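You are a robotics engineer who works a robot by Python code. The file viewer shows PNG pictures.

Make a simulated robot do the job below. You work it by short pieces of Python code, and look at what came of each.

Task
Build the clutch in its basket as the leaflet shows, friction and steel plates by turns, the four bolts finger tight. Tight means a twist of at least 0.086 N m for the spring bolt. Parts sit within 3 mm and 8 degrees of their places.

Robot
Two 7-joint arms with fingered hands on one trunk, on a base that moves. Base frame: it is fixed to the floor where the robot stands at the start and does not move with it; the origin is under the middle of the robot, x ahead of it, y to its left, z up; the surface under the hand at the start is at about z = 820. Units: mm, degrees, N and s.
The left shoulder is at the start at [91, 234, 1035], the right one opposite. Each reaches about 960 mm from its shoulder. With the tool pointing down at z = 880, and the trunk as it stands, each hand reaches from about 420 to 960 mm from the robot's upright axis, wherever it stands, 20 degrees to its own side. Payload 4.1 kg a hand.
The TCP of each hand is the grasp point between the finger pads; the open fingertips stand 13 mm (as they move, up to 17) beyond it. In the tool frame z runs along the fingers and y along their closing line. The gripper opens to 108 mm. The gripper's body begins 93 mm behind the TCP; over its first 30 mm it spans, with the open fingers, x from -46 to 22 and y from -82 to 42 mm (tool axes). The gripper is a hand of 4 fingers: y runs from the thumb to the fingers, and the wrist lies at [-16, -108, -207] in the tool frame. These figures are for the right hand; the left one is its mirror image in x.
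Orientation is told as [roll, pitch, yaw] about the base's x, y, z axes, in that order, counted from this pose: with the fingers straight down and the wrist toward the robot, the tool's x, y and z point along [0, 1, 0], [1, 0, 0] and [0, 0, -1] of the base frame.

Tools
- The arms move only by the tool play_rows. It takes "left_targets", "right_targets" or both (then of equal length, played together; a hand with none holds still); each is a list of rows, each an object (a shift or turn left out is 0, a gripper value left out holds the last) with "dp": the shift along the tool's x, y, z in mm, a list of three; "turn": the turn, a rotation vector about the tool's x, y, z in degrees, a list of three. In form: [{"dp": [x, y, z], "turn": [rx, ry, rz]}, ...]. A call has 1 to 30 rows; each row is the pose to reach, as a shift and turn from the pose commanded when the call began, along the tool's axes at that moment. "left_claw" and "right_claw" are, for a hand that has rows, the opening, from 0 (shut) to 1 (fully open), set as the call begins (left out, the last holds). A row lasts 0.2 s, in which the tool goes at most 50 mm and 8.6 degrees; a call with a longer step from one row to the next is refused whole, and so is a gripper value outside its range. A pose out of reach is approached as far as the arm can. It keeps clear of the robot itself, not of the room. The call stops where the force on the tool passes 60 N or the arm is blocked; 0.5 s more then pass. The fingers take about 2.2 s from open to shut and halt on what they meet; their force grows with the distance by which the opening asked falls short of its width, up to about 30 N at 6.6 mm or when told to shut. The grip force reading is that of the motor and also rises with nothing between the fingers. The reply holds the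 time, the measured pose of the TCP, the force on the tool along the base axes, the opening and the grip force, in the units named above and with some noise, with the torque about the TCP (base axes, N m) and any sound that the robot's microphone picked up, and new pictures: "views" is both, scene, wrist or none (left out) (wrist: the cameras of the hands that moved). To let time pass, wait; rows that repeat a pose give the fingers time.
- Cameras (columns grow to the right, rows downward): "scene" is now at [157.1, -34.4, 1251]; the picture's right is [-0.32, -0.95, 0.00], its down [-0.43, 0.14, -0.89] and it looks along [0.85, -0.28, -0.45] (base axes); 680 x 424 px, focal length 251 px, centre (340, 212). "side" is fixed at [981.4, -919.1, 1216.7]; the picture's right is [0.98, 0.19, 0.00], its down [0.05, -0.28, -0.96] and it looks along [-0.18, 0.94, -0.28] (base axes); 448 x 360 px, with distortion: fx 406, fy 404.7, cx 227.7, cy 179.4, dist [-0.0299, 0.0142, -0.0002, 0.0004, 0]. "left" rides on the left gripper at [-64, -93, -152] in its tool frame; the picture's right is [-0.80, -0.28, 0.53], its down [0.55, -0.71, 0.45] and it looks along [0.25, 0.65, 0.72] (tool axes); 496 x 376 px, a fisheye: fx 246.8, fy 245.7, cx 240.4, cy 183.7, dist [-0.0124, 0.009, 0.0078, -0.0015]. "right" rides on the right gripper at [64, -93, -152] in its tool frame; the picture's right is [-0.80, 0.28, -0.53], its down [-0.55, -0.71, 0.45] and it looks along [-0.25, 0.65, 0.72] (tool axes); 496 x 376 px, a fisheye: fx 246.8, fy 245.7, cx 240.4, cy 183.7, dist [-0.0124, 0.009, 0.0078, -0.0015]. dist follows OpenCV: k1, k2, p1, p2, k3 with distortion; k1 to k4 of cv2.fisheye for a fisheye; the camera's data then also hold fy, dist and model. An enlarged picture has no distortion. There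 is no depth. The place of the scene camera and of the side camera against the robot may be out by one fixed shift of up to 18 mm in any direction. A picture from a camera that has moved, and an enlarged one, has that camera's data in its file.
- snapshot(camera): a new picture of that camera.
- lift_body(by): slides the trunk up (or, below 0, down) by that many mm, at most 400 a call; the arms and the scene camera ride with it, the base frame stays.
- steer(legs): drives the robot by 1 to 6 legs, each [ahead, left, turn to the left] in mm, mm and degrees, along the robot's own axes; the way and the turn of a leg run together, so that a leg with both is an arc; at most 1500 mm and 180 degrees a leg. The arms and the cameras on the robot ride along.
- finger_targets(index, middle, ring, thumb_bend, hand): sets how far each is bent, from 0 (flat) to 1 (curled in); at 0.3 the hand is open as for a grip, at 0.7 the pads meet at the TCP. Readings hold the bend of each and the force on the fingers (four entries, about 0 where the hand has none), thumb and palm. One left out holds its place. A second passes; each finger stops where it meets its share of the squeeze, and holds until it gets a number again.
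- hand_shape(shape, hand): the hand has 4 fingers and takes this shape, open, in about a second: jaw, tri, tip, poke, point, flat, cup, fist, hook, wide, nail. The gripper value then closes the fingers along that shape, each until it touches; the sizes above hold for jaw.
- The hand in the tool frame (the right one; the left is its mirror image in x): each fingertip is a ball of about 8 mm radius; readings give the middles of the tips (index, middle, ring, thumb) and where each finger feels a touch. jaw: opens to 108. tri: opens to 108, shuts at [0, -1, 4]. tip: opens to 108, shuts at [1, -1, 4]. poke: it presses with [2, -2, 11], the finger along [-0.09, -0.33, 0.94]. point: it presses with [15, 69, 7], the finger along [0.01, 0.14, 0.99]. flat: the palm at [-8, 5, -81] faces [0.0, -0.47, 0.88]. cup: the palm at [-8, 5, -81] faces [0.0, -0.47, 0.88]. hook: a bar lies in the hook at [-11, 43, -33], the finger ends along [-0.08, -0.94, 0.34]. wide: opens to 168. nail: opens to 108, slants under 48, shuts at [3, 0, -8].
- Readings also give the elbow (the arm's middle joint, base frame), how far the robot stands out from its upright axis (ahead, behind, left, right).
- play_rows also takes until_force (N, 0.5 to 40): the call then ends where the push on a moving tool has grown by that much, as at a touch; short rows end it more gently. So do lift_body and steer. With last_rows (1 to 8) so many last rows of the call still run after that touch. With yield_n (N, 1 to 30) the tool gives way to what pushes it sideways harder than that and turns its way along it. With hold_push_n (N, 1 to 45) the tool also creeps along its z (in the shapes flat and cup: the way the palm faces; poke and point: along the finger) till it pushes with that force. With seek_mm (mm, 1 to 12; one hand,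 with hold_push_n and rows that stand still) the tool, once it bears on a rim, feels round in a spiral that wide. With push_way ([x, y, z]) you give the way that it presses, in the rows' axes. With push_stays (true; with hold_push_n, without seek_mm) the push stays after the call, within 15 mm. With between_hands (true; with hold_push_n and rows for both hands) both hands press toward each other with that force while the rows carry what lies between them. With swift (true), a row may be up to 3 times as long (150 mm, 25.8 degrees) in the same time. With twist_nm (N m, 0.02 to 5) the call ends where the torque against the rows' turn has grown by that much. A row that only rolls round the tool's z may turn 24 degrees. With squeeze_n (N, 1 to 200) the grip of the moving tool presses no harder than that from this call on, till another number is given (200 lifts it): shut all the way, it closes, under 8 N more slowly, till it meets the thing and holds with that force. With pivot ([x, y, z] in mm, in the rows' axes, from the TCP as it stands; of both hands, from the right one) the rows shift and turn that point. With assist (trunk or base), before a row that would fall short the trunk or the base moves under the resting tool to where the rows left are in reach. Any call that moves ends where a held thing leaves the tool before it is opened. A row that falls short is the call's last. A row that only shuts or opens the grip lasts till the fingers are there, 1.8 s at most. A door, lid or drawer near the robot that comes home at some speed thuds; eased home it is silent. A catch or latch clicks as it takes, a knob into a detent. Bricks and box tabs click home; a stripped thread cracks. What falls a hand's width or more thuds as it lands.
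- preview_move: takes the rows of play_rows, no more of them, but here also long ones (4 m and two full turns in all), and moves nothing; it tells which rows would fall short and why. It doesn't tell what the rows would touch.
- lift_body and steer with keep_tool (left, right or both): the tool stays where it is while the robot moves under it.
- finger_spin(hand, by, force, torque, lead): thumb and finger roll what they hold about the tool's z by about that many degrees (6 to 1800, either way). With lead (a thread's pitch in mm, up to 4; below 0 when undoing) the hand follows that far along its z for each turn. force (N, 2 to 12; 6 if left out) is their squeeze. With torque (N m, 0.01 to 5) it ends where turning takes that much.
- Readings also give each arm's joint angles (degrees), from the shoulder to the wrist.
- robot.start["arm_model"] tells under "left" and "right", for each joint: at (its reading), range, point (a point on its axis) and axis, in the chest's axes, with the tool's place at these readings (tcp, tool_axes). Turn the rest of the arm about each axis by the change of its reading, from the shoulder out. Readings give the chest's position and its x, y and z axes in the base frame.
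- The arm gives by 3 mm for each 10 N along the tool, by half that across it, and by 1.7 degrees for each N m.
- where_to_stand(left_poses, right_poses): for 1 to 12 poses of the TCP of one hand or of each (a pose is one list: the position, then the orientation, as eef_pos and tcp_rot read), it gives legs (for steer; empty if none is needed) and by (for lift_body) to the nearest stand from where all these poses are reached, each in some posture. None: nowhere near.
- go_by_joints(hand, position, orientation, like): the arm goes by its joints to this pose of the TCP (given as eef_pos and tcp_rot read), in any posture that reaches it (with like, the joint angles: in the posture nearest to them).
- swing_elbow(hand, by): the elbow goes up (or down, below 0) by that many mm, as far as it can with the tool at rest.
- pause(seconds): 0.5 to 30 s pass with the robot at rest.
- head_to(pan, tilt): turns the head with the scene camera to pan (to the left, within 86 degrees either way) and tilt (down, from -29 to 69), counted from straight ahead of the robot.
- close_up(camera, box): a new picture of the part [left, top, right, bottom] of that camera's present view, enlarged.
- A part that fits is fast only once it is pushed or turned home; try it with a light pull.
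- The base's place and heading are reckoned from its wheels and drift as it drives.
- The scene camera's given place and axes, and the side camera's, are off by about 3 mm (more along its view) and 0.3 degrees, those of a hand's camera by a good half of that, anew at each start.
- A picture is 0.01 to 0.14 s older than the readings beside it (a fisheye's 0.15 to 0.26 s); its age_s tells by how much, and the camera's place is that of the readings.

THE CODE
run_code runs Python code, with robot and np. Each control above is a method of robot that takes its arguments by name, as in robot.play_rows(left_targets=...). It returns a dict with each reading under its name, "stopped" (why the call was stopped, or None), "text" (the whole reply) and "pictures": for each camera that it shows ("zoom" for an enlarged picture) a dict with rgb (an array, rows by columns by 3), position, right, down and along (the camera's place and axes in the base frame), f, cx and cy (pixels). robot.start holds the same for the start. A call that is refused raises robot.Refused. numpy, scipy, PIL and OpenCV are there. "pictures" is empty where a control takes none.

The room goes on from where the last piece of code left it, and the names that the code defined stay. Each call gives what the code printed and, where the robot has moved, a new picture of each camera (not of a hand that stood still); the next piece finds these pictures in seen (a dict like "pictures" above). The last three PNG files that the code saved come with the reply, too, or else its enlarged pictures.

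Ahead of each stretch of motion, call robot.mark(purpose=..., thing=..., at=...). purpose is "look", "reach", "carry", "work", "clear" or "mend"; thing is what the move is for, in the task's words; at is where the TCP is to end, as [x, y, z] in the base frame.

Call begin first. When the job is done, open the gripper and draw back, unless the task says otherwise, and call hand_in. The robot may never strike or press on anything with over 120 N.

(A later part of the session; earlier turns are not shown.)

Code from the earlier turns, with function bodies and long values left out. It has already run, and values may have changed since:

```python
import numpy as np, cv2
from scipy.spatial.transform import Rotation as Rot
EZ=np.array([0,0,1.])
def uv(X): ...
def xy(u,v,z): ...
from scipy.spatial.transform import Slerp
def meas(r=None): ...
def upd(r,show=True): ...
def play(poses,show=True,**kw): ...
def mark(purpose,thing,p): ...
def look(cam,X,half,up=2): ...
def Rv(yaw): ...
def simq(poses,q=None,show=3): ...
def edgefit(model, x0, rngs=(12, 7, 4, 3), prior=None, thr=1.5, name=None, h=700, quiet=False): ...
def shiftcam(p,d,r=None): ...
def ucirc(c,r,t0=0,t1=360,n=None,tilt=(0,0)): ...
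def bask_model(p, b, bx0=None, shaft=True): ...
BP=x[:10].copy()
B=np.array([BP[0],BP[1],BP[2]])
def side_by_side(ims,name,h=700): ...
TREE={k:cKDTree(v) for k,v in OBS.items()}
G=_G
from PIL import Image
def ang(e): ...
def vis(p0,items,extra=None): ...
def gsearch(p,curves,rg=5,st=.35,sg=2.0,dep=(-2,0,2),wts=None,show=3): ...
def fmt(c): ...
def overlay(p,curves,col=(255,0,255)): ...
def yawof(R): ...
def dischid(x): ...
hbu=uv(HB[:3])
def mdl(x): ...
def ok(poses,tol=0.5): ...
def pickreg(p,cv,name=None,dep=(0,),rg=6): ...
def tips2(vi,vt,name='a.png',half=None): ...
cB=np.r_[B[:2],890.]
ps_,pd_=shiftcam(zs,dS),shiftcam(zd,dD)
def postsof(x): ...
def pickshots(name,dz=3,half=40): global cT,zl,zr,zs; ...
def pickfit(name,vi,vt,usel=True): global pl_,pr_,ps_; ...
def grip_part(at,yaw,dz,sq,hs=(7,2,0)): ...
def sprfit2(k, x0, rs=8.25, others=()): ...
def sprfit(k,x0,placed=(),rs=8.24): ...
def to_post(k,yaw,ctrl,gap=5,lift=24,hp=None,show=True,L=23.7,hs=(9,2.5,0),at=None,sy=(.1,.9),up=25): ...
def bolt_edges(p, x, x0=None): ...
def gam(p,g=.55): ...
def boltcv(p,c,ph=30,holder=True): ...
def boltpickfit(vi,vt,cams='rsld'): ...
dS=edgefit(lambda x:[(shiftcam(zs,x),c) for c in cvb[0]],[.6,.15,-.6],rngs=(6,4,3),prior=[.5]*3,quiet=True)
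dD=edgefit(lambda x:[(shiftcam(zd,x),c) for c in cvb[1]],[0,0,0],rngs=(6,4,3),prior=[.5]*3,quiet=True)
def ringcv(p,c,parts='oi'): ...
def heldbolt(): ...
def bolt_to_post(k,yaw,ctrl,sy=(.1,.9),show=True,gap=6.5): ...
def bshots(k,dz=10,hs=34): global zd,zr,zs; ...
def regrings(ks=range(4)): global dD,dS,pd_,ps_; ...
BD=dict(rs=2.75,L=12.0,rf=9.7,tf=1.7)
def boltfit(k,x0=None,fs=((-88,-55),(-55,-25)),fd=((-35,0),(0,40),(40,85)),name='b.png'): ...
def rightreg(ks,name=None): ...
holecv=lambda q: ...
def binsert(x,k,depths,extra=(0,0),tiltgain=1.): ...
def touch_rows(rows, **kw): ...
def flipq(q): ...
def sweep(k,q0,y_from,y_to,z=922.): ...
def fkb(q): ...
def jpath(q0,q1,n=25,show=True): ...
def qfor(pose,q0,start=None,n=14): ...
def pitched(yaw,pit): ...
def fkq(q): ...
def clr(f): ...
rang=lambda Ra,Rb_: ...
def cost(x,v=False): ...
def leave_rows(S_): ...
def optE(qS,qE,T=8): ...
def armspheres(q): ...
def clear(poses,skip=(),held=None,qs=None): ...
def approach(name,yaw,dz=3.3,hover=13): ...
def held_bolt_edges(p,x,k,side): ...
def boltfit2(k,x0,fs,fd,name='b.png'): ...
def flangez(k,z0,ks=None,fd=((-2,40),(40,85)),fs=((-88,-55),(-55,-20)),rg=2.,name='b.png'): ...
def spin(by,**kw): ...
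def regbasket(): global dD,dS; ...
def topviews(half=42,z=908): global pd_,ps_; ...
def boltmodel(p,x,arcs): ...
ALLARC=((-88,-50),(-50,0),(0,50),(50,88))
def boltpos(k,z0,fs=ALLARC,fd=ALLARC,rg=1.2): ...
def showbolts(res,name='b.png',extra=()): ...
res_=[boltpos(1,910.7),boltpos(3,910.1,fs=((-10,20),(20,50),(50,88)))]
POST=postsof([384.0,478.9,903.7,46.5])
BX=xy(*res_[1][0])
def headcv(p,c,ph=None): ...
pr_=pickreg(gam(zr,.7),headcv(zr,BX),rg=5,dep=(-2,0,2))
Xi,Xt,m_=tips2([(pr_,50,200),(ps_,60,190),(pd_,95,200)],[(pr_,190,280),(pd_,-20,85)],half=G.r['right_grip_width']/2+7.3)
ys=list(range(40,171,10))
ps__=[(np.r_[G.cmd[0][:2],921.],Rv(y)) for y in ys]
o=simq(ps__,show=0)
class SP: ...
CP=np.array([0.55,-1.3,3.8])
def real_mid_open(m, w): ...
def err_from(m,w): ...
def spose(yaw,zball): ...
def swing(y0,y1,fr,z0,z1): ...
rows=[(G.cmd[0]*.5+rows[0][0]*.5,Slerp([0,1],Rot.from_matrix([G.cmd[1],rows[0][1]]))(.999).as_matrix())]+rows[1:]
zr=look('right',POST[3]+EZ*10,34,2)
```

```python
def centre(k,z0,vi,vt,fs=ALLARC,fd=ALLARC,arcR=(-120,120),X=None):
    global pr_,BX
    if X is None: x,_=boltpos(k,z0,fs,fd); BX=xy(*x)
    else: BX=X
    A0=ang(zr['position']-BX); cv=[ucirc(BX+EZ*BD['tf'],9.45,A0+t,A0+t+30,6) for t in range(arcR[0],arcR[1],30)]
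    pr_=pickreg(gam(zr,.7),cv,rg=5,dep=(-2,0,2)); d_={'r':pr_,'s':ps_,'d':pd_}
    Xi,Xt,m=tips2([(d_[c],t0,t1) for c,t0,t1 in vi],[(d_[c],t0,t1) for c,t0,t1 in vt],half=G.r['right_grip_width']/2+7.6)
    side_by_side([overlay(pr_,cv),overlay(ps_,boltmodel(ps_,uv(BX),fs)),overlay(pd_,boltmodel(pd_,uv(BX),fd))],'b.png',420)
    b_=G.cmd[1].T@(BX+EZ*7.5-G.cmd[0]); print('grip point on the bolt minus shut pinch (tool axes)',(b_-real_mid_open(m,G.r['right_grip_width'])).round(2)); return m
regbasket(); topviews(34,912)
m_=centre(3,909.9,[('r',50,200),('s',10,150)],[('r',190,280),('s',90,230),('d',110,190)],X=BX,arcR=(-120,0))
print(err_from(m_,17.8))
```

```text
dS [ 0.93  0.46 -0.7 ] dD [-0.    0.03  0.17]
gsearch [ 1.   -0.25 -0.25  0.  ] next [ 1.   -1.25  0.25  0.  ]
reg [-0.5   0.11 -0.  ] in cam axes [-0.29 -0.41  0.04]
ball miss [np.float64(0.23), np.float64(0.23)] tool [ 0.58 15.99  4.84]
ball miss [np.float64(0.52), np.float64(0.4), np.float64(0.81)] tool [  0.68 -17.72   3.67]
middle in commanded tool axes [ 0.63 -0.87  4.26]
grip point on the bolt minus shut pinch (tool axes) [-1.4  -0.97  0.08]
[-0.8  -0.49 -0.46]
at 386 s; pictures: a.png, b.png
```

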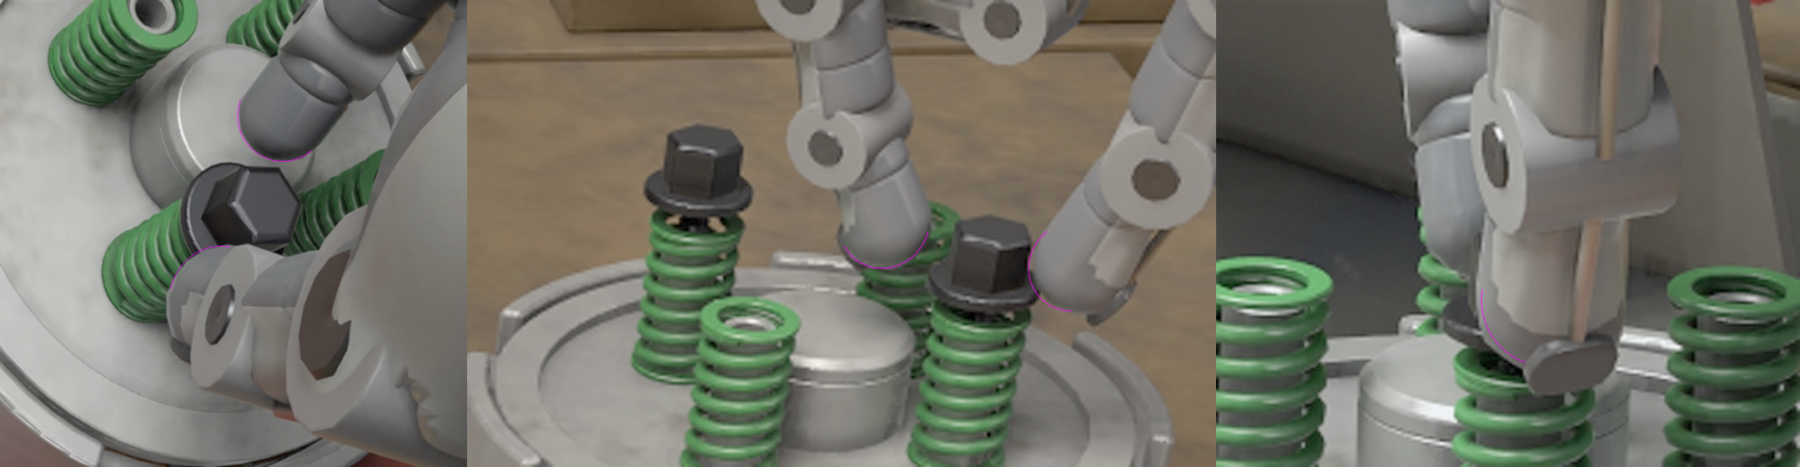

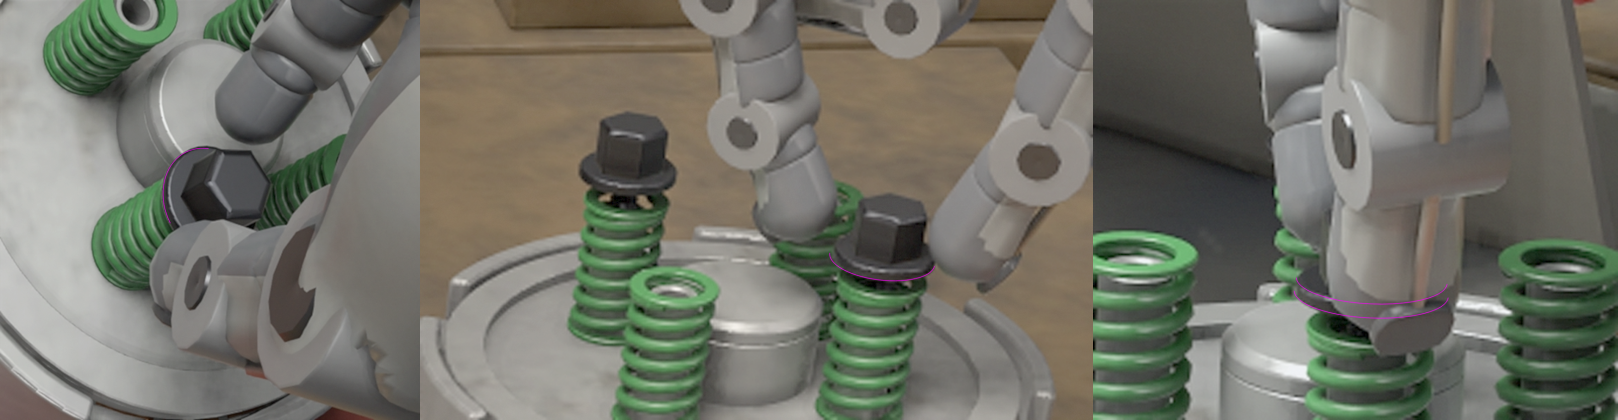

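```python
SP.e[142]=err_from(m_,17.8); SP.turned=0
FT=(.008,.04,.17,.38,.60,.81,.95,1); FB=(.005,.05,.25,.5,.75,.93,1)
def brief(r_,tag):
    print('%s t %.1f yaw %.0f F %s Mz %.2f w %.1f ff %.1f/%.1f elb z %.0f q6 %.0f %s'%(tag,r_['t'],yawof(meas()[1]),r_['right_contact_force'],r_['right_moment'][2],r_['right_grip_width'],r_['right_finger forces'][0],r_['right_finger forces'][4],r_['right_elbow'][2],r_['right_joint angles'][5],r_['stopped'] or ''),[l for l in r_['text'].split('\n') if 'sound' in l or 'reach' in l or 'heard' in l] or '')
def turn(y0,y1,fr=FT,sq=8,tw=0.1,lead=0.8):
    z1=SP.z-lead*(y0-y1)/360; rows_=swing(y0,y1,fr,SP.z,z1)
    r_=play(rows_,show=False,right_claw=0,squeeze_n=sq,twist_nm=tw); brief(r_,'turn')
    if r_['stopped']:
        y_=yawof(meas()[1]); SP.z-=lead*(y0-y_)/360; SP.turned+=y0-y_; G.cmd=spose(y_,SP.z); SP.y=y_
    else: SP.z=z1; SP.turned+=y0-y1; SP.y=y1
    return r_
def back_to(y1,fr=FB):
    r_=play(swing(SP.y,y1,fr,SP.z,SP.z),show=False,right_claw=0.165); SP.y=y1; brief(r_,'back'); return r_
def strokes(n,y0,y1,last_back=True):
    for i in range(n):
        r_=turn(y0,y1)
        if r_['stopped']: return r_
        if i<n-1 or last_back:
            r_=back_to(y0)
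            if r_['stopped']: return r_
    return r_
ok(swing(142,52,FT,SP.z,SP.z))
r=strokes(4,142,52)
regbasket(); topviews(34,912); res_=[boltpos(1,910.7),boltpos(3,909.1,fd=((-88,-55),))]; showbolts(res_); print(SP.turned)
```

```text
turn t 387.8 yaw 52 F [0.4, -0.9, 0.6] Mz 0.00 w 9.8 ff 7.5/6.7 elb z 1010 q6 -98  
back t 389.7 yaw 142 F [0.0, -0.2, 0.4] Mz -0.03 w 18.4 ff 0.1/0.0 elb z 1035 q6 -80  
turn t 391.8 yaw 52 F [0.6, -1.2, 0.3] Mz 0.01 w 11.1 ff 5.5/5.1 elb z 1017 q6 -98  
back t 393.8 yaw 142 F [-0.8, 0.5, 0.7] Mz 0.00 w 17.1 ff 0.0/0.0 elb z 1036 q6 -80  
turn t 396.0 yaw 52 F [0.6, -1.6, 0.1] Mz 0.00 w 7.7 ff 7.4/7.5 elb z 1017 q6 -97  
back t 397.9 yaw 142 F [-0.3, 1.3, -0.1] Mz 0.00 w 16.7 ff 0.0/0.1 elb z 1036 q6 -80  
turn t 400.0 yaw 52 F [-0.6, -1.3, -1.0] Mz 0.05 w 8.6 ff 5.9/5.9 elb z 1018 q6 -97  
back t 401.9 yaw 142 F [0.1, -0.3, -0.2] Mz -0.02 w 18.5 ff 0.1/0.0 elb z 1040 q6 -79  
dS [ 0.87  0.42 -0.85] dD [-0.03  0.03  0.17]
bolt 1 [363.83 498.65 910.67] radius 28.51 phase 45.60, over the spring top 4.87
bolt 3 [404.31 460.21 909.07] radius 27.32 phase 47.42, over the spring top 3.27
360
at 402 s; pictures: scene, side, b.png
```

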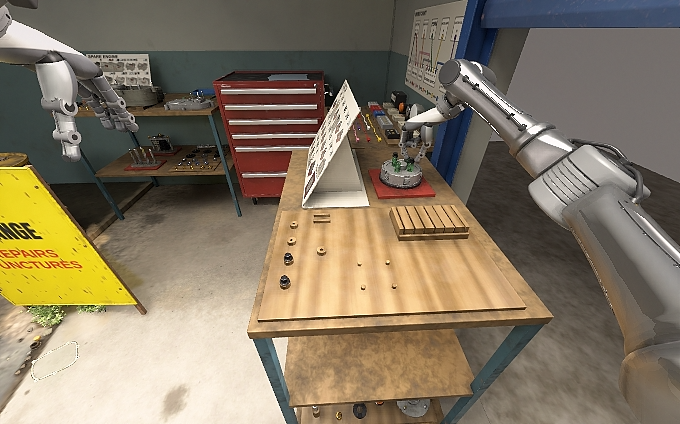

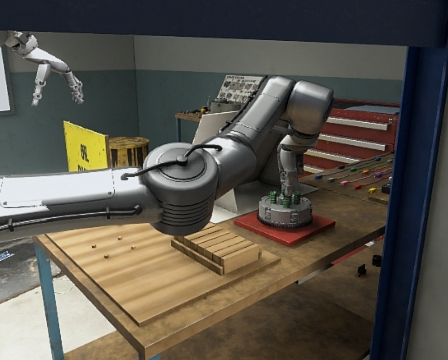

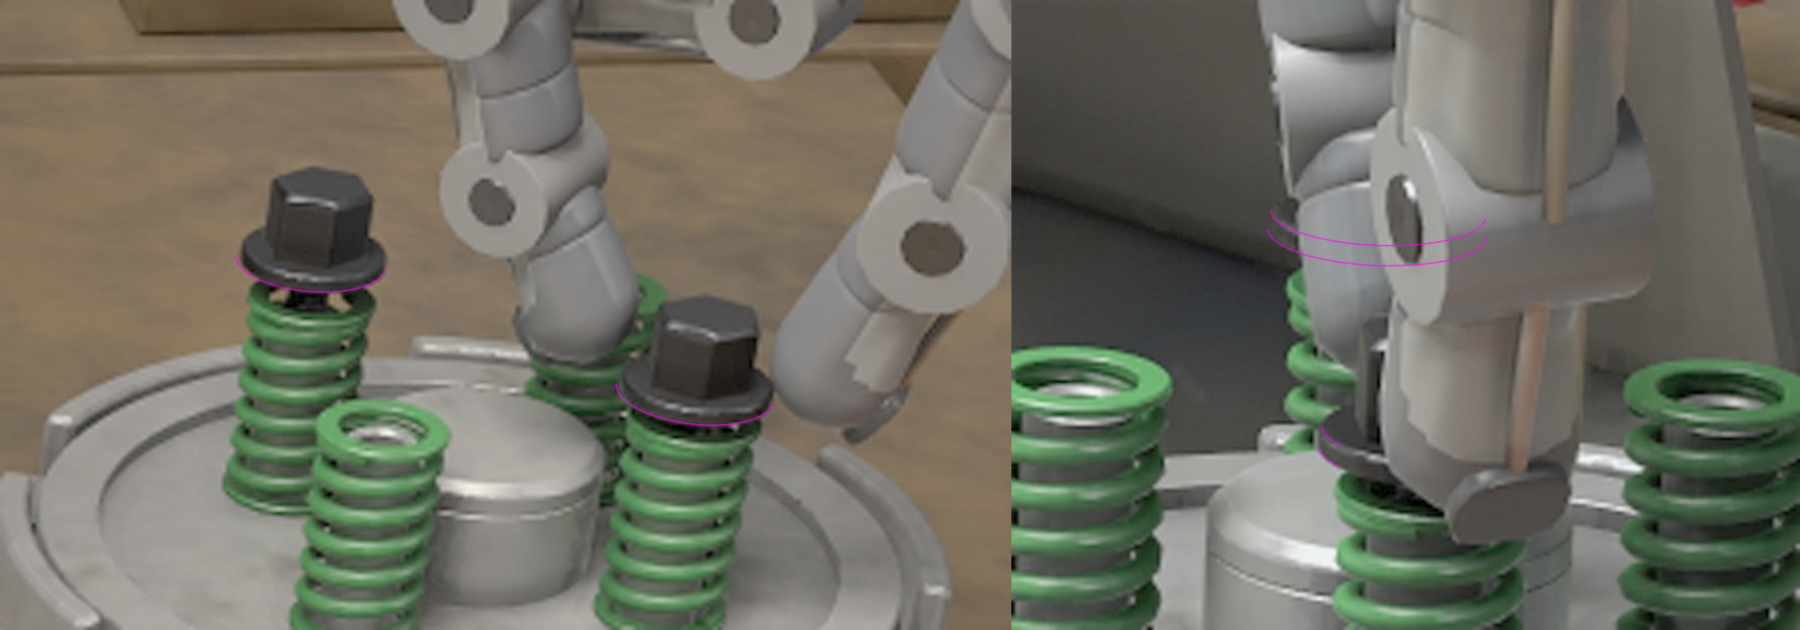

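```python
SP.axis=(SP.axis+xy(*res_[1][0]))/2
r=strokes(14,142,52)
regbasket(); topviews(34,910); res_=[boltpos(3,906.3,fd=((-88,-55),))]; showbolts(res_); print(SP.turned)
```

```text
turn t 403.9 yaw 52 F [-0.2, -1.9, 1.1] Mz 0.02 w 9.1 ff 6.8/7.2 elb z 1022 q6 -96  
back t 405.8 yaw 142 F [0.2, 0.7, 0.5] Mz 0.02 w 17.2 ff 0.1/0.0 elb z 1038 q6 -79  
turn t 407.9 yaw 52 F [0.4, 0.0, 1.1] Mz 0.04 w 9.9 ff 7.1/6.3 elb z 1023 q6 -96  
back t 409.8 yaw 142 F [0.1, -0.3, 0.3] Mz -0.01 w 19.1 ff 0.0/0.1 elb z 1042 q6 -78  
turn t 412.1 yaw 52 F [0.6, -1.9, -0.2] Mz 0.04 w 11.3 ff 4.7/4.9 elb z 1026 q6 -96  
back t 414.0 yaw 142 F [0.3, -0.2, -0.5] Mz -0.01 w 16.2 ff 0.0/0.1 elb z 1040 q6 -78  
turn t 416.6 yaw 52 F [-0.1, 0.2, 0.2] Mz 0.01 w 8.9 ff 7.1/6.8 elb z 1029 q6 -95  
back t 418.6 yaw 142 F [-0.1, -0.6, -0.6] Mz 0.02 w 20.5 ff 0.0/0.0 elb z 1041 q6 -78  
turn t 420.8 yaw 52 F [1.7, -1.1, 0.8] Mz -0.01 w 9.4 ff 6.9/6.3 elb z 1032 q6 -95  
back t 422.9 yaw 142 F [-0.5, 0.1, 0.0] Mz 0.01 w 21.8 ff 0.0/0.0 elb z 1040 q6 -78  
turn t 425.2 yaw 52 F [-0.4, -1.0, -0.7] Mz 0.04 w 8.8 ff 7.3/8.0 elb z 1035 q6 -94  
back t 427.1 yaw 142 F [0.1, 0.5, 0.1] Mz -0.02 w 20.1 ff 0.0/0.1 elb z 1043 q6 -77  
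turn t 429.2 yaw 52 F [-1.2, -0.2, -0.2] Mz -0.01 w 11.7 ff 6.2/6.2 elb z 1036 q6 -94  
back t 431.1 yaw 142 F [0.5, 0.6, -0.3] Mz 0.01 w 15.4 ff 0.1/0.3 elb z 1046 q6 -77  
turn t 433.1 yaw 52 F [-1.9, -0.6, 0.7] Mz -0.02 w 11.7 ff 6.1/7.3 elb z 1040 q6 -93  
back t 435.0 yaw 142 F [0.2, 0.1, 0.0] Mz -0.02 w 18.6 ff 0.1/0.0 elb z 1044 q6 -77  
turn t 437.1 yaw 52 F [0.4, 0.6, -0.1] Mz -0.01 w 9.0 ff 7.3/6.8 elb z 1042 q6 -93  
back t 439.2 yaw 142 F [0.1, -0.1, -0.3] Mz 0.06 w 16.6 ff 0.0/0.0 elb z 1045 q6 -76  
turn t 441.3 yaw 52 F [1.0, -1.4, 0.4] Mz 0.00 w 7.8 ff 7.5/7.4 elb z 1053 q6 -92  
back t 443.3 yaw 142 F [0.4, -0.1, -0.1] Mz -0.03 w 15.9 ff 0.1/0.1 elb z 1050 q6 -76  
turn t 445.4 yaw 52 F [0.6, -1.3, 0.7] Mz -0.01 w 8.9 ff 6.0/5.2 elb z 1051 q6 -91  
back t 447.4 yaw 142 F [-0.2, 0.0, 0.2] Mz -0.02 w 17.3 ff 0.0/0.0 elb z 1051 q6 -75  
turn t 449.5 yaw 52 F [0.5, -0.9, 0.4] Mz 0.04 w 9.2 ff 7.5/5.8 elb z 1058 q6 -90  
back t 451.4 yaw 142 F [0.4, -1.3, -0.2] Mz 0.01 w 17.9 ff 0.0/0.0 elb z 1056 q6 -75  
turn t 453.5 yaw 52 F [0.0, -1.5, 0.9] Mz 0.07 w 10.9 ff 7.3/7.0 elb z 1063 q6 -90  
back t 455.4 yaw 142 F [0.2, 0.6, 0.1] Mz 0.02 w 19.6 ff 0.0/0.1 elb z 1051 q6 -74  
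turn t 457.5 yaw 52 F [-0.6, -1.9, 1.8] Mz 0.00 w 8.5 ff 7.5/8.2 elb z 1068 q6 -89  
back t 459.5 yaw 142 F [0.7, -0.2, 0.7] Mz -0.03 w 16.9 ff 0.0/0.0 elb z 1057 q6 -74  
dS [ 0.85  0.16 -0.55] dD [-0.01  0.03  0.17]
bolt 3 [403.75 459.65 906.88] radius 27.30 phase 45.75, over the spring top 1.08
1620
at 460 s; pictures: scene, right, side, b.png
```

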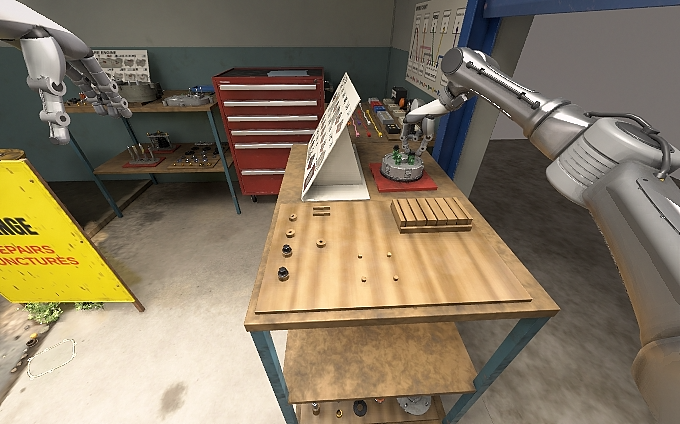

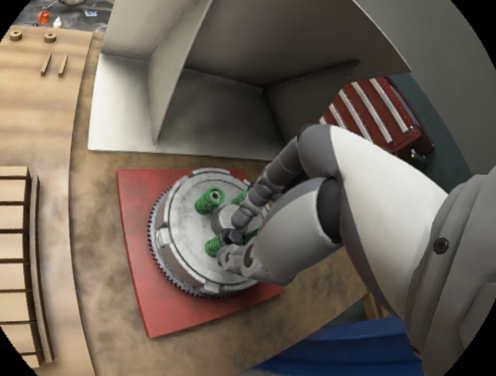

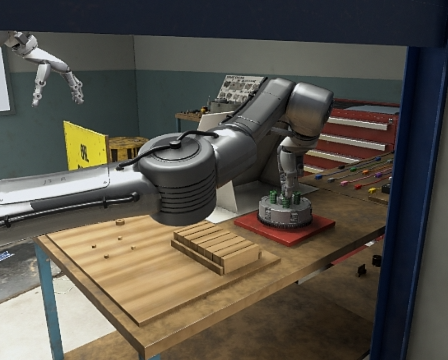

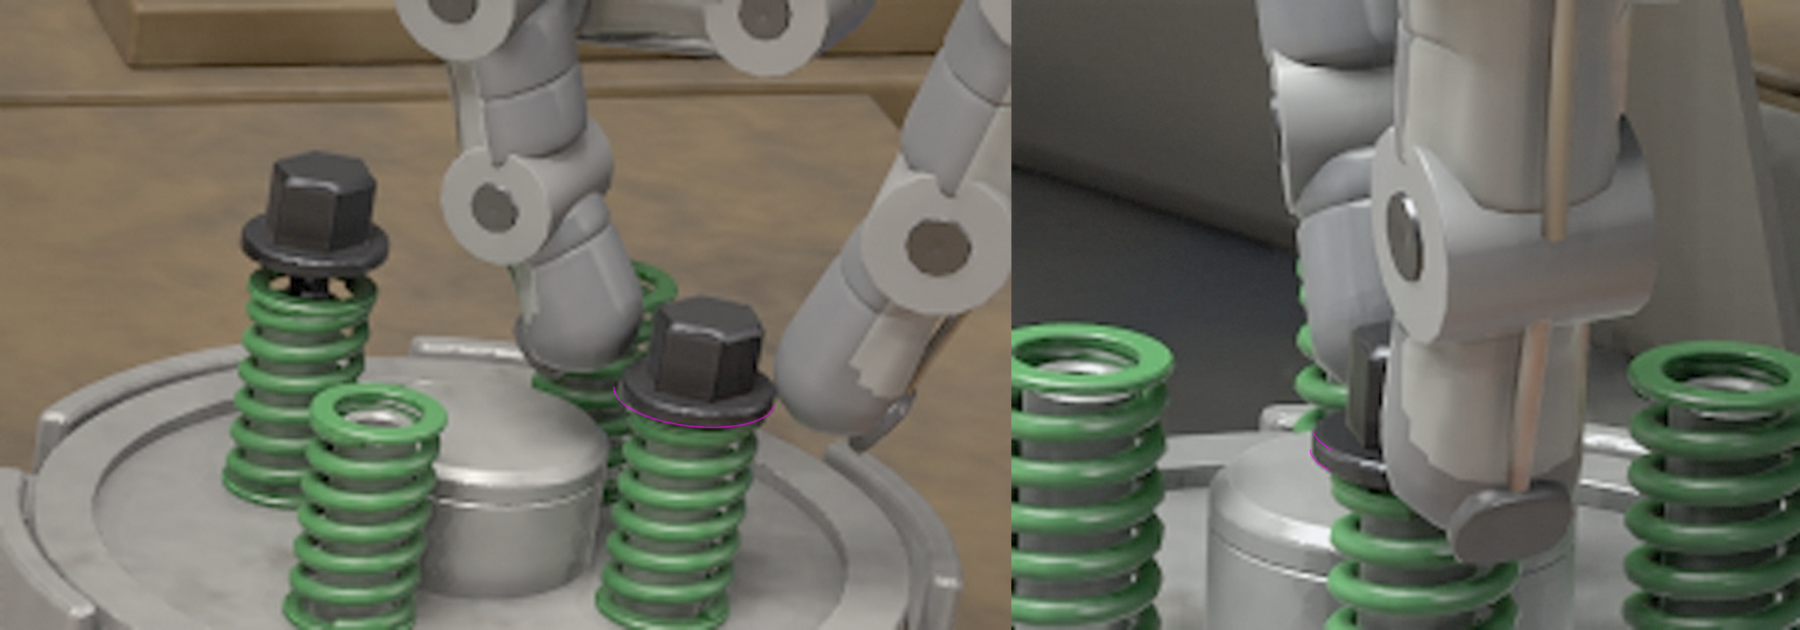

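```python
print(G.r['chest position']); SP.z=res_[0][0][2]+7.4; SP.axis=(SP.axis+xy(*res_[0][0]))/2
def strokes(n,y0,y1,sq=8,tw=0.1,fr=FT,quiet=False):
    for i in range(n):
        r_=turn(y0,y1,sq=sq,tw=tw,fr=fr)
        if r_['stopped'] or r_['right_moment'][2]>0.09: return r_
        r_=back_to(y0)
        if r_['stopped']: return r_
    return r_
r=strokes(6,142,52,sq=12)
regbasket(); topviews(34,910); res_=[boltpos(3,905.8,fd=((-88,-55),))]; showbolts(res_); print(SP.turned,G.r['chest position'])
```

```text
[239.0, -530.8, 1000.0]
turn t 461.7 yaw 52 F [-0.2, -1.4, 0.4] Mz 0.01 w 10.6 ff 7.9/7.3 elb z 1073 q6 -88  
back t 463.6 yaw 142 F [-0.3, 0.0, 0.3] Mz -0.01 w 16.1 ff 0.1/0.0 elb z 1060 q6 -74  
turn t 465.7 yaw 52 F [-0.3, -1.3, -0.1] Mz 0.04 w 8.1 ff 11.1/10.8 elb z 1076 q6 -87  
back t 467.6 yaw 142 F [0.3, -0.6, 0.0] Mz 0.01 w 19.5 ff 0.0/0.0 elb z 1061 q6 -73  
turn t 469.8 yaw 52 F [1.0, -3.2, 0.3] Mz 0.04 w 10.7 ff 10.5/10.3 elb z 1080 q6 -87  
back t 471.8 yaw 142 F [-0.4, -0.3, 0.1] Mz 0.00 w 19.1 ff 0.0/0.1 elb z 1066 q6 -72  
turn t 474.0 yaw 52 F [0.0, -2.6, -1.3] Mz 0.02 w 11.9 ff 10.3/10.2 elb z 1087 q6 -86  
back t 476.0 yaw 142 F [-0.1, -0.2, 0.2] Mz 0.00 w 18.2 ff 0.0/0.0 elb z 1070 q6 -71  
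turn t 478.1 yaw 52 F [0.4, -1.3, 1.0] Mz 0.05 w 11.1 ff 10.7/10.2 elb z 1092 q6 -84  
back t 480.2 yaw 142 F [0.8, -0.1, 0.0] Mz -0.04 w 19.2 ff 0.0/0.1 elb z 1068 q6 -71  
turn t 482.3 yaw 52 F [0.7, -0.9, -0.8] Mz 0.02 w 9.5 ff 11.0/10.1 elb z 1100 q6 -84  
back t 484.9 yaw 142 F [0.0, 0.3, -0.3] Mz -0.03 w 17.9 ff 0.0/0.0 elb z 1071 q6 -71  
dS [ 0.88  0.25 -0.67] dD [-0.    0.03  0.16]
bolt 3 [403.71 459.22 906.02] radius 27.57 phase 45.05, over the spring top 0.22
2160 [237.0, -530.6, 999.9]
at 485 s; pictures: scene, side, b.png
```

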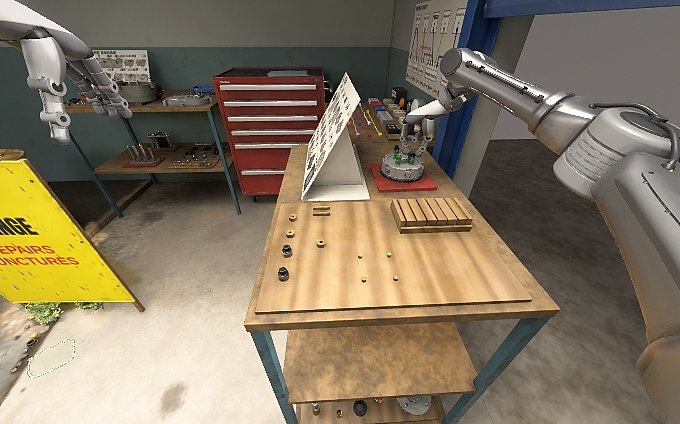

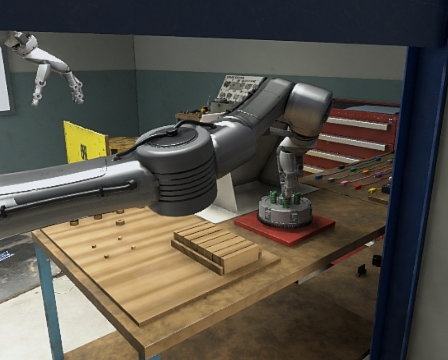

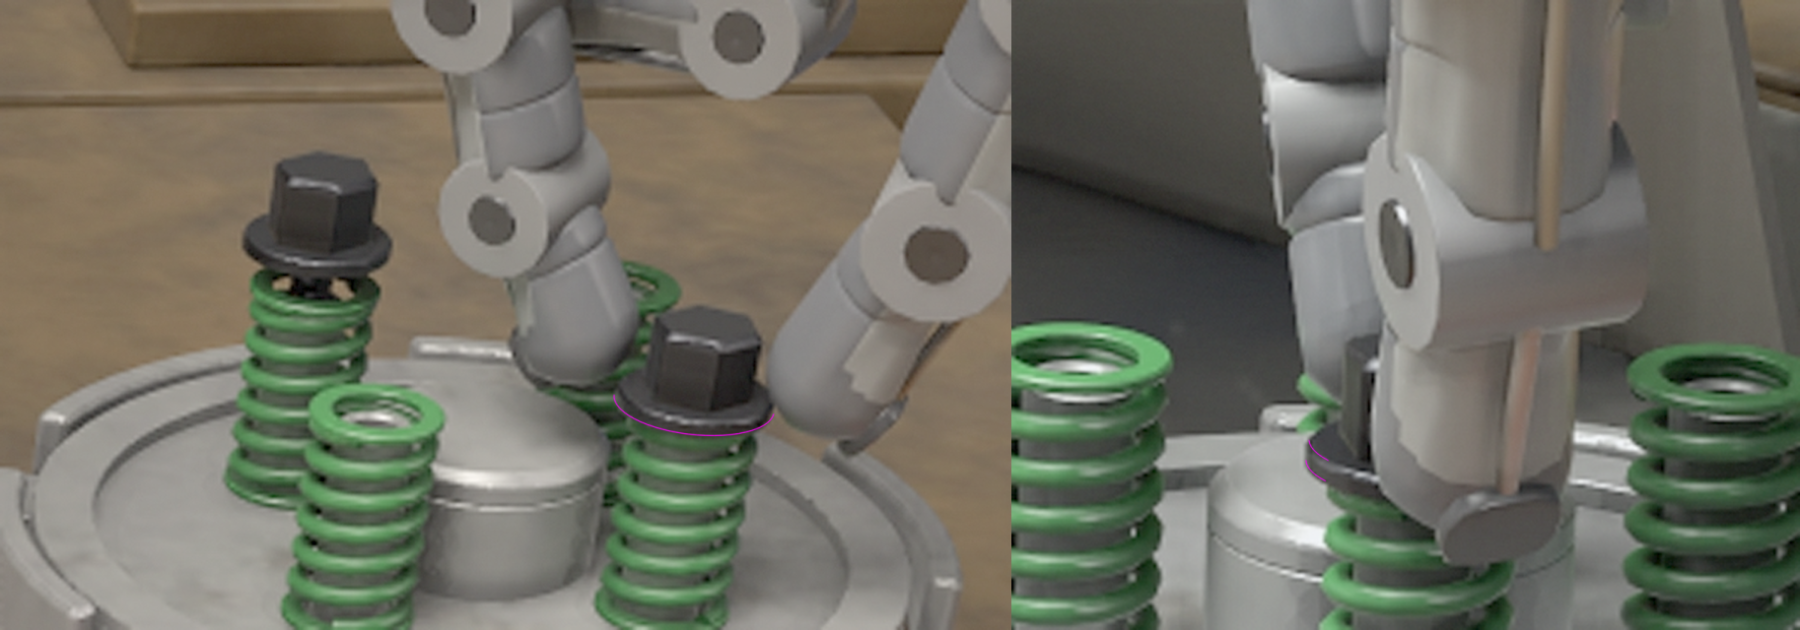

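```python
zr=look('right',POST[3]+EZ*8,34,2)
m_=centre(3,906,[('r',50,200),('s',10,150)],[('r',190,280),('s',90,230),('d',110,190)],X=xy(*res_[0][0]),arcR=(-120,0))
print(err_from(m_,17.8),SP.e)
```

```text
gsearch [ 1.  -1.5 -0.5  0. ] next [ 1.  -0.5 -1.  -2. ]
reg [-1.32 -0.59 -0.66] in cam axes [-1.56 -0.33 -0.04]
ball miss [np.float64(0.75), np.float64(0.76)] tool [ 1.04 15.43  6.84]
ball miss [np.float64(0.13), np.float64(0.96), np.float64(0.93)] tool [  1.89 -17.98   2.96]
middle in commanded tool axes [ 1.47 -1.27  4.9 ]
grip point on the bolt minus shut pinch (tool axes) [-0.18  0.19 -1.09]
[-1.51 -1.1  -1.1 ] {40: array([ 0.8 , -1.06, -0.54]), 142: array([-0.8 , -0.49, -0.46])}
at 485 s; pictures: a.png, b.png
```

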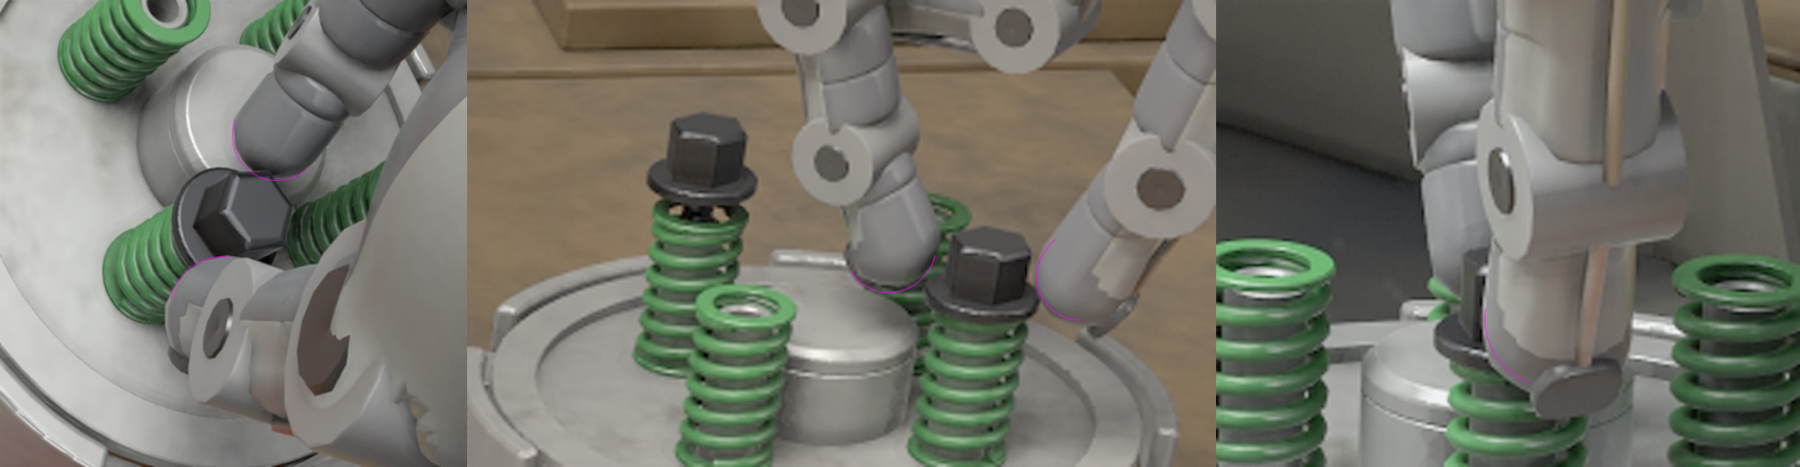

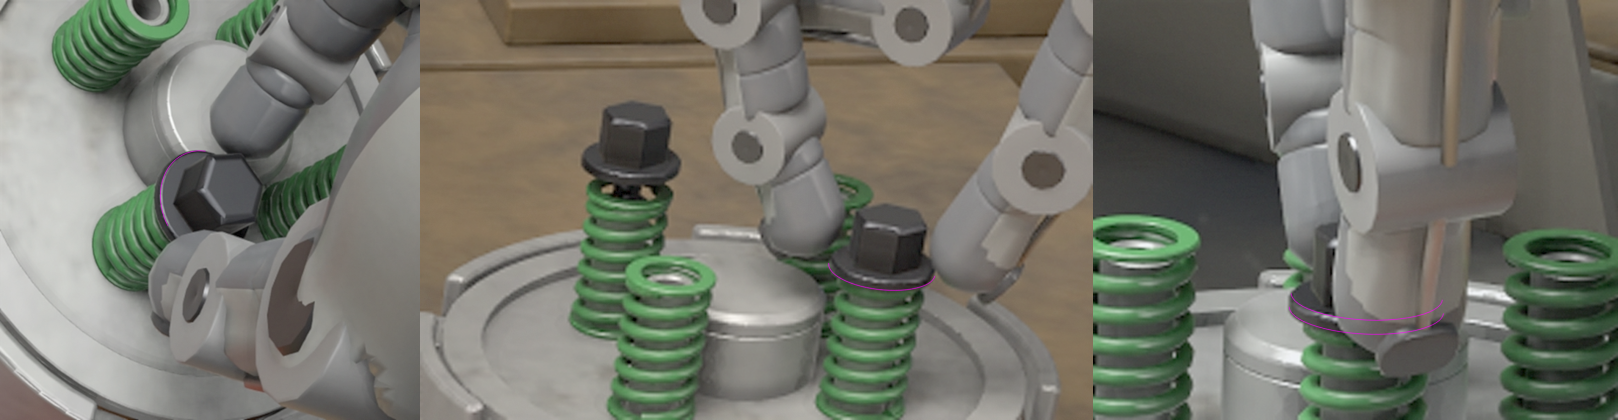

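```python
FT=(.004,.015,.06,.2,.4,.61,.81,.95,1); FB=(.003,.02,.13,.38,.64,.88,1)
def back_to(y1,fr=None):
    r_=play(swing(SP.y,y1,FB if fr is None else fr,SP.z,SP.z),show=False,right_claw=0.165); SP.y=y1; brief(r_,'back'); return r_
SP.z+=0.5
r=strokes(4,142,52,sq=12,fr=FT)
regbasket(); topviews(34,910); res_=[boltpos(3,905.5,fd=((-88,-55),) if SP.y>100 else ((-50,0),(0,50)),fs=ALLARC if SP.y>100 else ((20,50),(50,88)))]; showbolts(res_); print(SP.turned,G.r['chest position'])
```

```text
!! off 1.2
turn t 487.6 yaw 53 F [0.7, -1.3, -0.3] Mz 0.09 w 10.2 ff 10.9/11.2 elb z 1103 q6 -82 stopped in row 9 (right hand): the torque grew by the amount asked; the commanded pose is now the measured one 
dS [ 0.91  0.29 -0.65] dD [0.03 0.02 0.13]
bolt 3 [403.12 459.16 905.74] radius 27.20 phase 44.07, over the spring top -0.06
2249.309872132 [238.4, -530.6, 996.9]
at 488 s; pictures: scene, right, side, b.png
```

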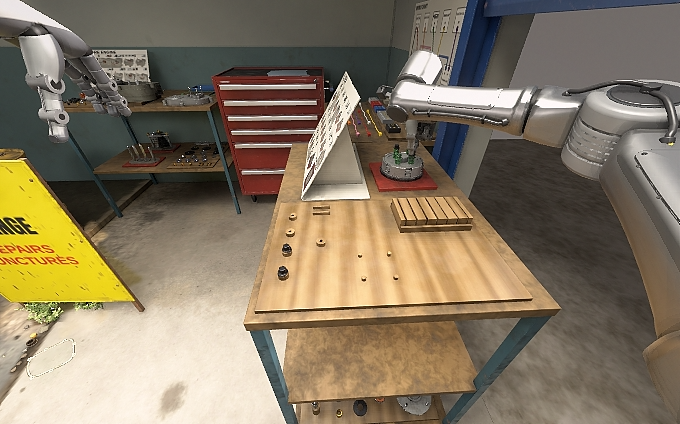

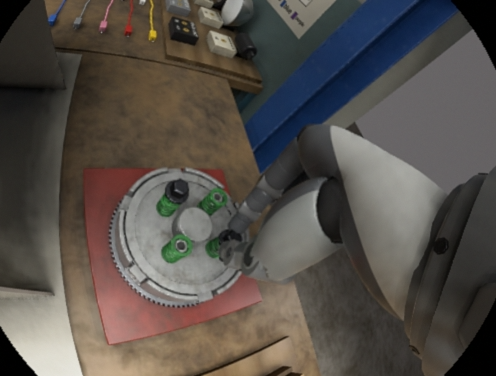

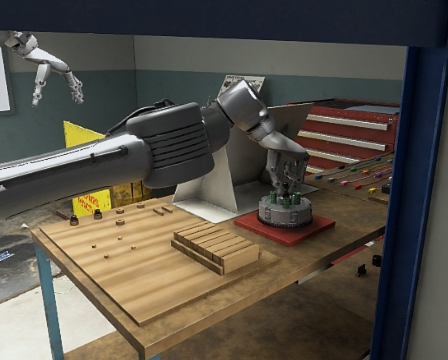

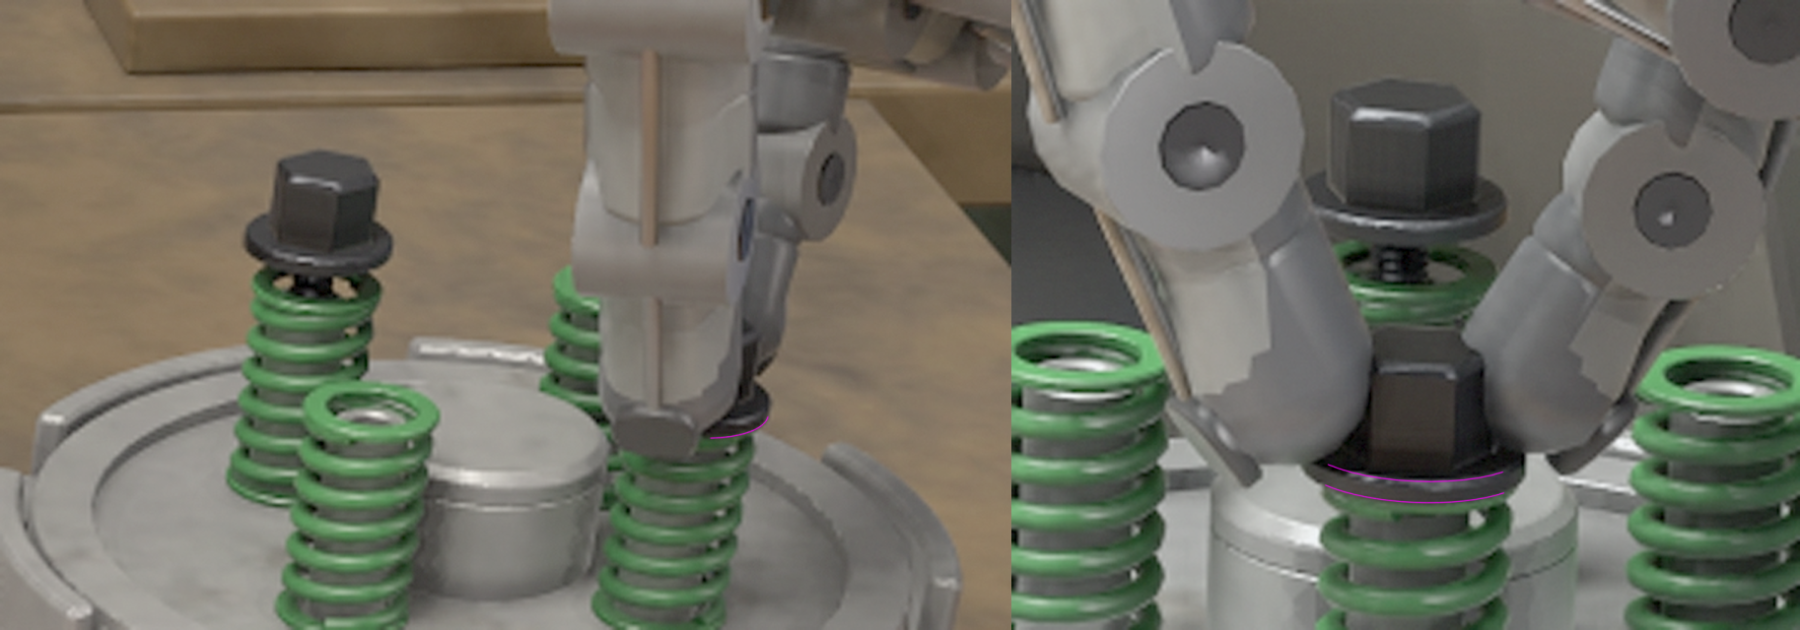

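```python
rs_=robot.snapshot(camera='side'); print([k for k in rs_ if k!='pictures'])
print(G.r['right_moment'],G.r['right_fingertips'],G.r['right_touch'])
qn=np.array(G.r['right_joint angles'])
ps__=[spose(y,SP.z) for y in (52,48,44,40)]; o=simq(ps__,show=0)
for p_,o_ in zip(ps__,o): print(round(yawof(p_[1])),o_[0].round().astype(int),round(o_[3],1),fmt(clear([p_],skip=[s for s in TREE if s not in ('leaflet','door')],qs=[o_[0]])))
zr=look('right',POST[3]+EZ*10,22,2); Image.fromarray(gam(zr,.7)['rgb']).resize((600,600)).save('a.png')
```

```text
['stopped', 'text', 'taken']
[0.01, 0.01, 0.09] [[1.0, 8.8, 3.7], [-9.2, -2.9, -62.6], [-27.0, -3.4, -71.1], [-0.1, -13.8, 3.3]] [[-0.2, 4.6, 4.3], None, None, [2.2, -7.9, 2.9]]
52 [ 94  53 -86  75  67 -82  86] 0.0 {'ha/leaflet': (27.9, 0)}
48 [ 94  52 -86  74  68 -84  89] 0.0 {'ha/leaflet': (25.0, 0), 'ar/leaflet': (34.2, 0)}
44 [ 94  51 -86  72  68 -87  92] 0.0 {'ha/leaflet': (22.7, 0), 'ar/leaflet': (26.3, 0)}
40 [ 95  50 -87  70  68 -89  95] 0.0 {'ha/leaflet': (21.1, 0), 'ar/leaflet': (18.4, 0)}
at 488 s; pictures: a.png
```

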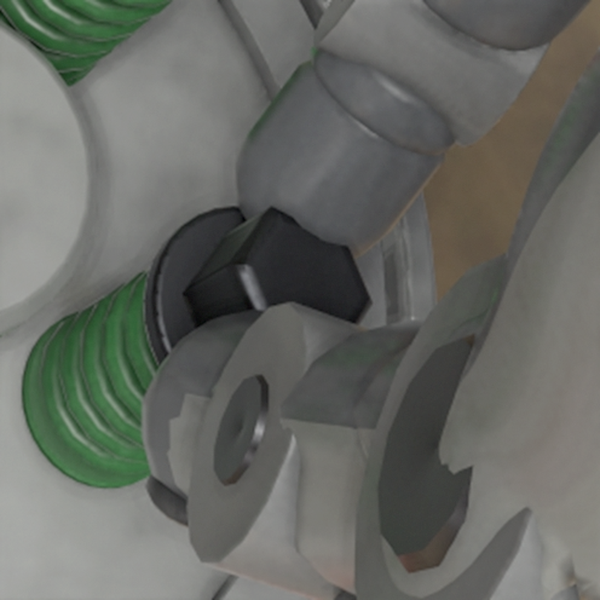

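```python
def snug(deg,tw,sq=20,step=2.0):
    y0=SP.y; n=int(round(deg/step)); rows_=[spose(y0-step*(i+.5),SP.z) for i in range(n)]
    r_=play(rows_,show=False,right_claw=0,squeeze_n=sq,twist_nm=tw); brief(r_,'snug')
    y_=yawof(meas()[1]) if r_['stopped'] else yawof(rows_[-1][1]); G.cmd=spose(y_,SP.z); print('turned %.1f'%(y0-y_)); SP.y=y_; return r_
r=snug(14,0.05)
r=robot.pause(seconds=0.5); upd(r); print([l for l in r['text'].split('\n') if 'right_mean' in l or 'right_moment' in l])
regbasket(); topviews(34,910); res_=[boltpos(3,905.7,fd=((-50,0),(0,50)),fs=((20,50),(50,88))),boltpos(1,910.7,fd=((-30,0),(0,50),(50,88)))]; showbolts(res_)
```

```text
snug t 489.6 yaw 40 F [-0.4, -3.1, 0.1] Mz 0.15 w 8.9 ff 19.3/19.7 elb z 1103 q6 -90  
turned 13.0
t 490.2 stop None | uv [403.54 460.28 918.7 ] rpy [ 0.2   0.   39.79] F [0.0, -1.8, 0.6] M [-0.01, -0.06, 0.1] w 8.9 ff [19.3, 0.0, 0.0, 0.0, 19.5, 0.1]
   tips [[3.5, 8.9, 4.7], [-9.2, -2.9, -62.6], [-27.0, -3.4, -71.1], [-0.1, -12.5, 2.6]] q [94.5, 50.3, -85.8, 71.5, 67.9, -89.7, 95.6] elb [ 503.   74. 1103.] chest z 996.9
   >> right_mean force: [-0.43, -2.0, 0.45] | right_touch: [[0.8, 4.4, 4.8], -, -, [1.4, -8.5, 2.1]]
['right_mean force: [-0.43, -2.0, 0.45]', 'right_moment: [-0.01, -0.06, 0.1]']
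dS [ 0.86  0.29 -0.67] dD [0.01 0.03 0.15]
bolt 3 [402.99 459.23 905.77] radius 27.06 phase 43.97, over the spring top -0.03
bolt 1 [364.74 499.19 910.64] radius 28.26 phase 43.53, over the spring top 4.84
at 490 s; pictures: scene, right, side, b.png
```

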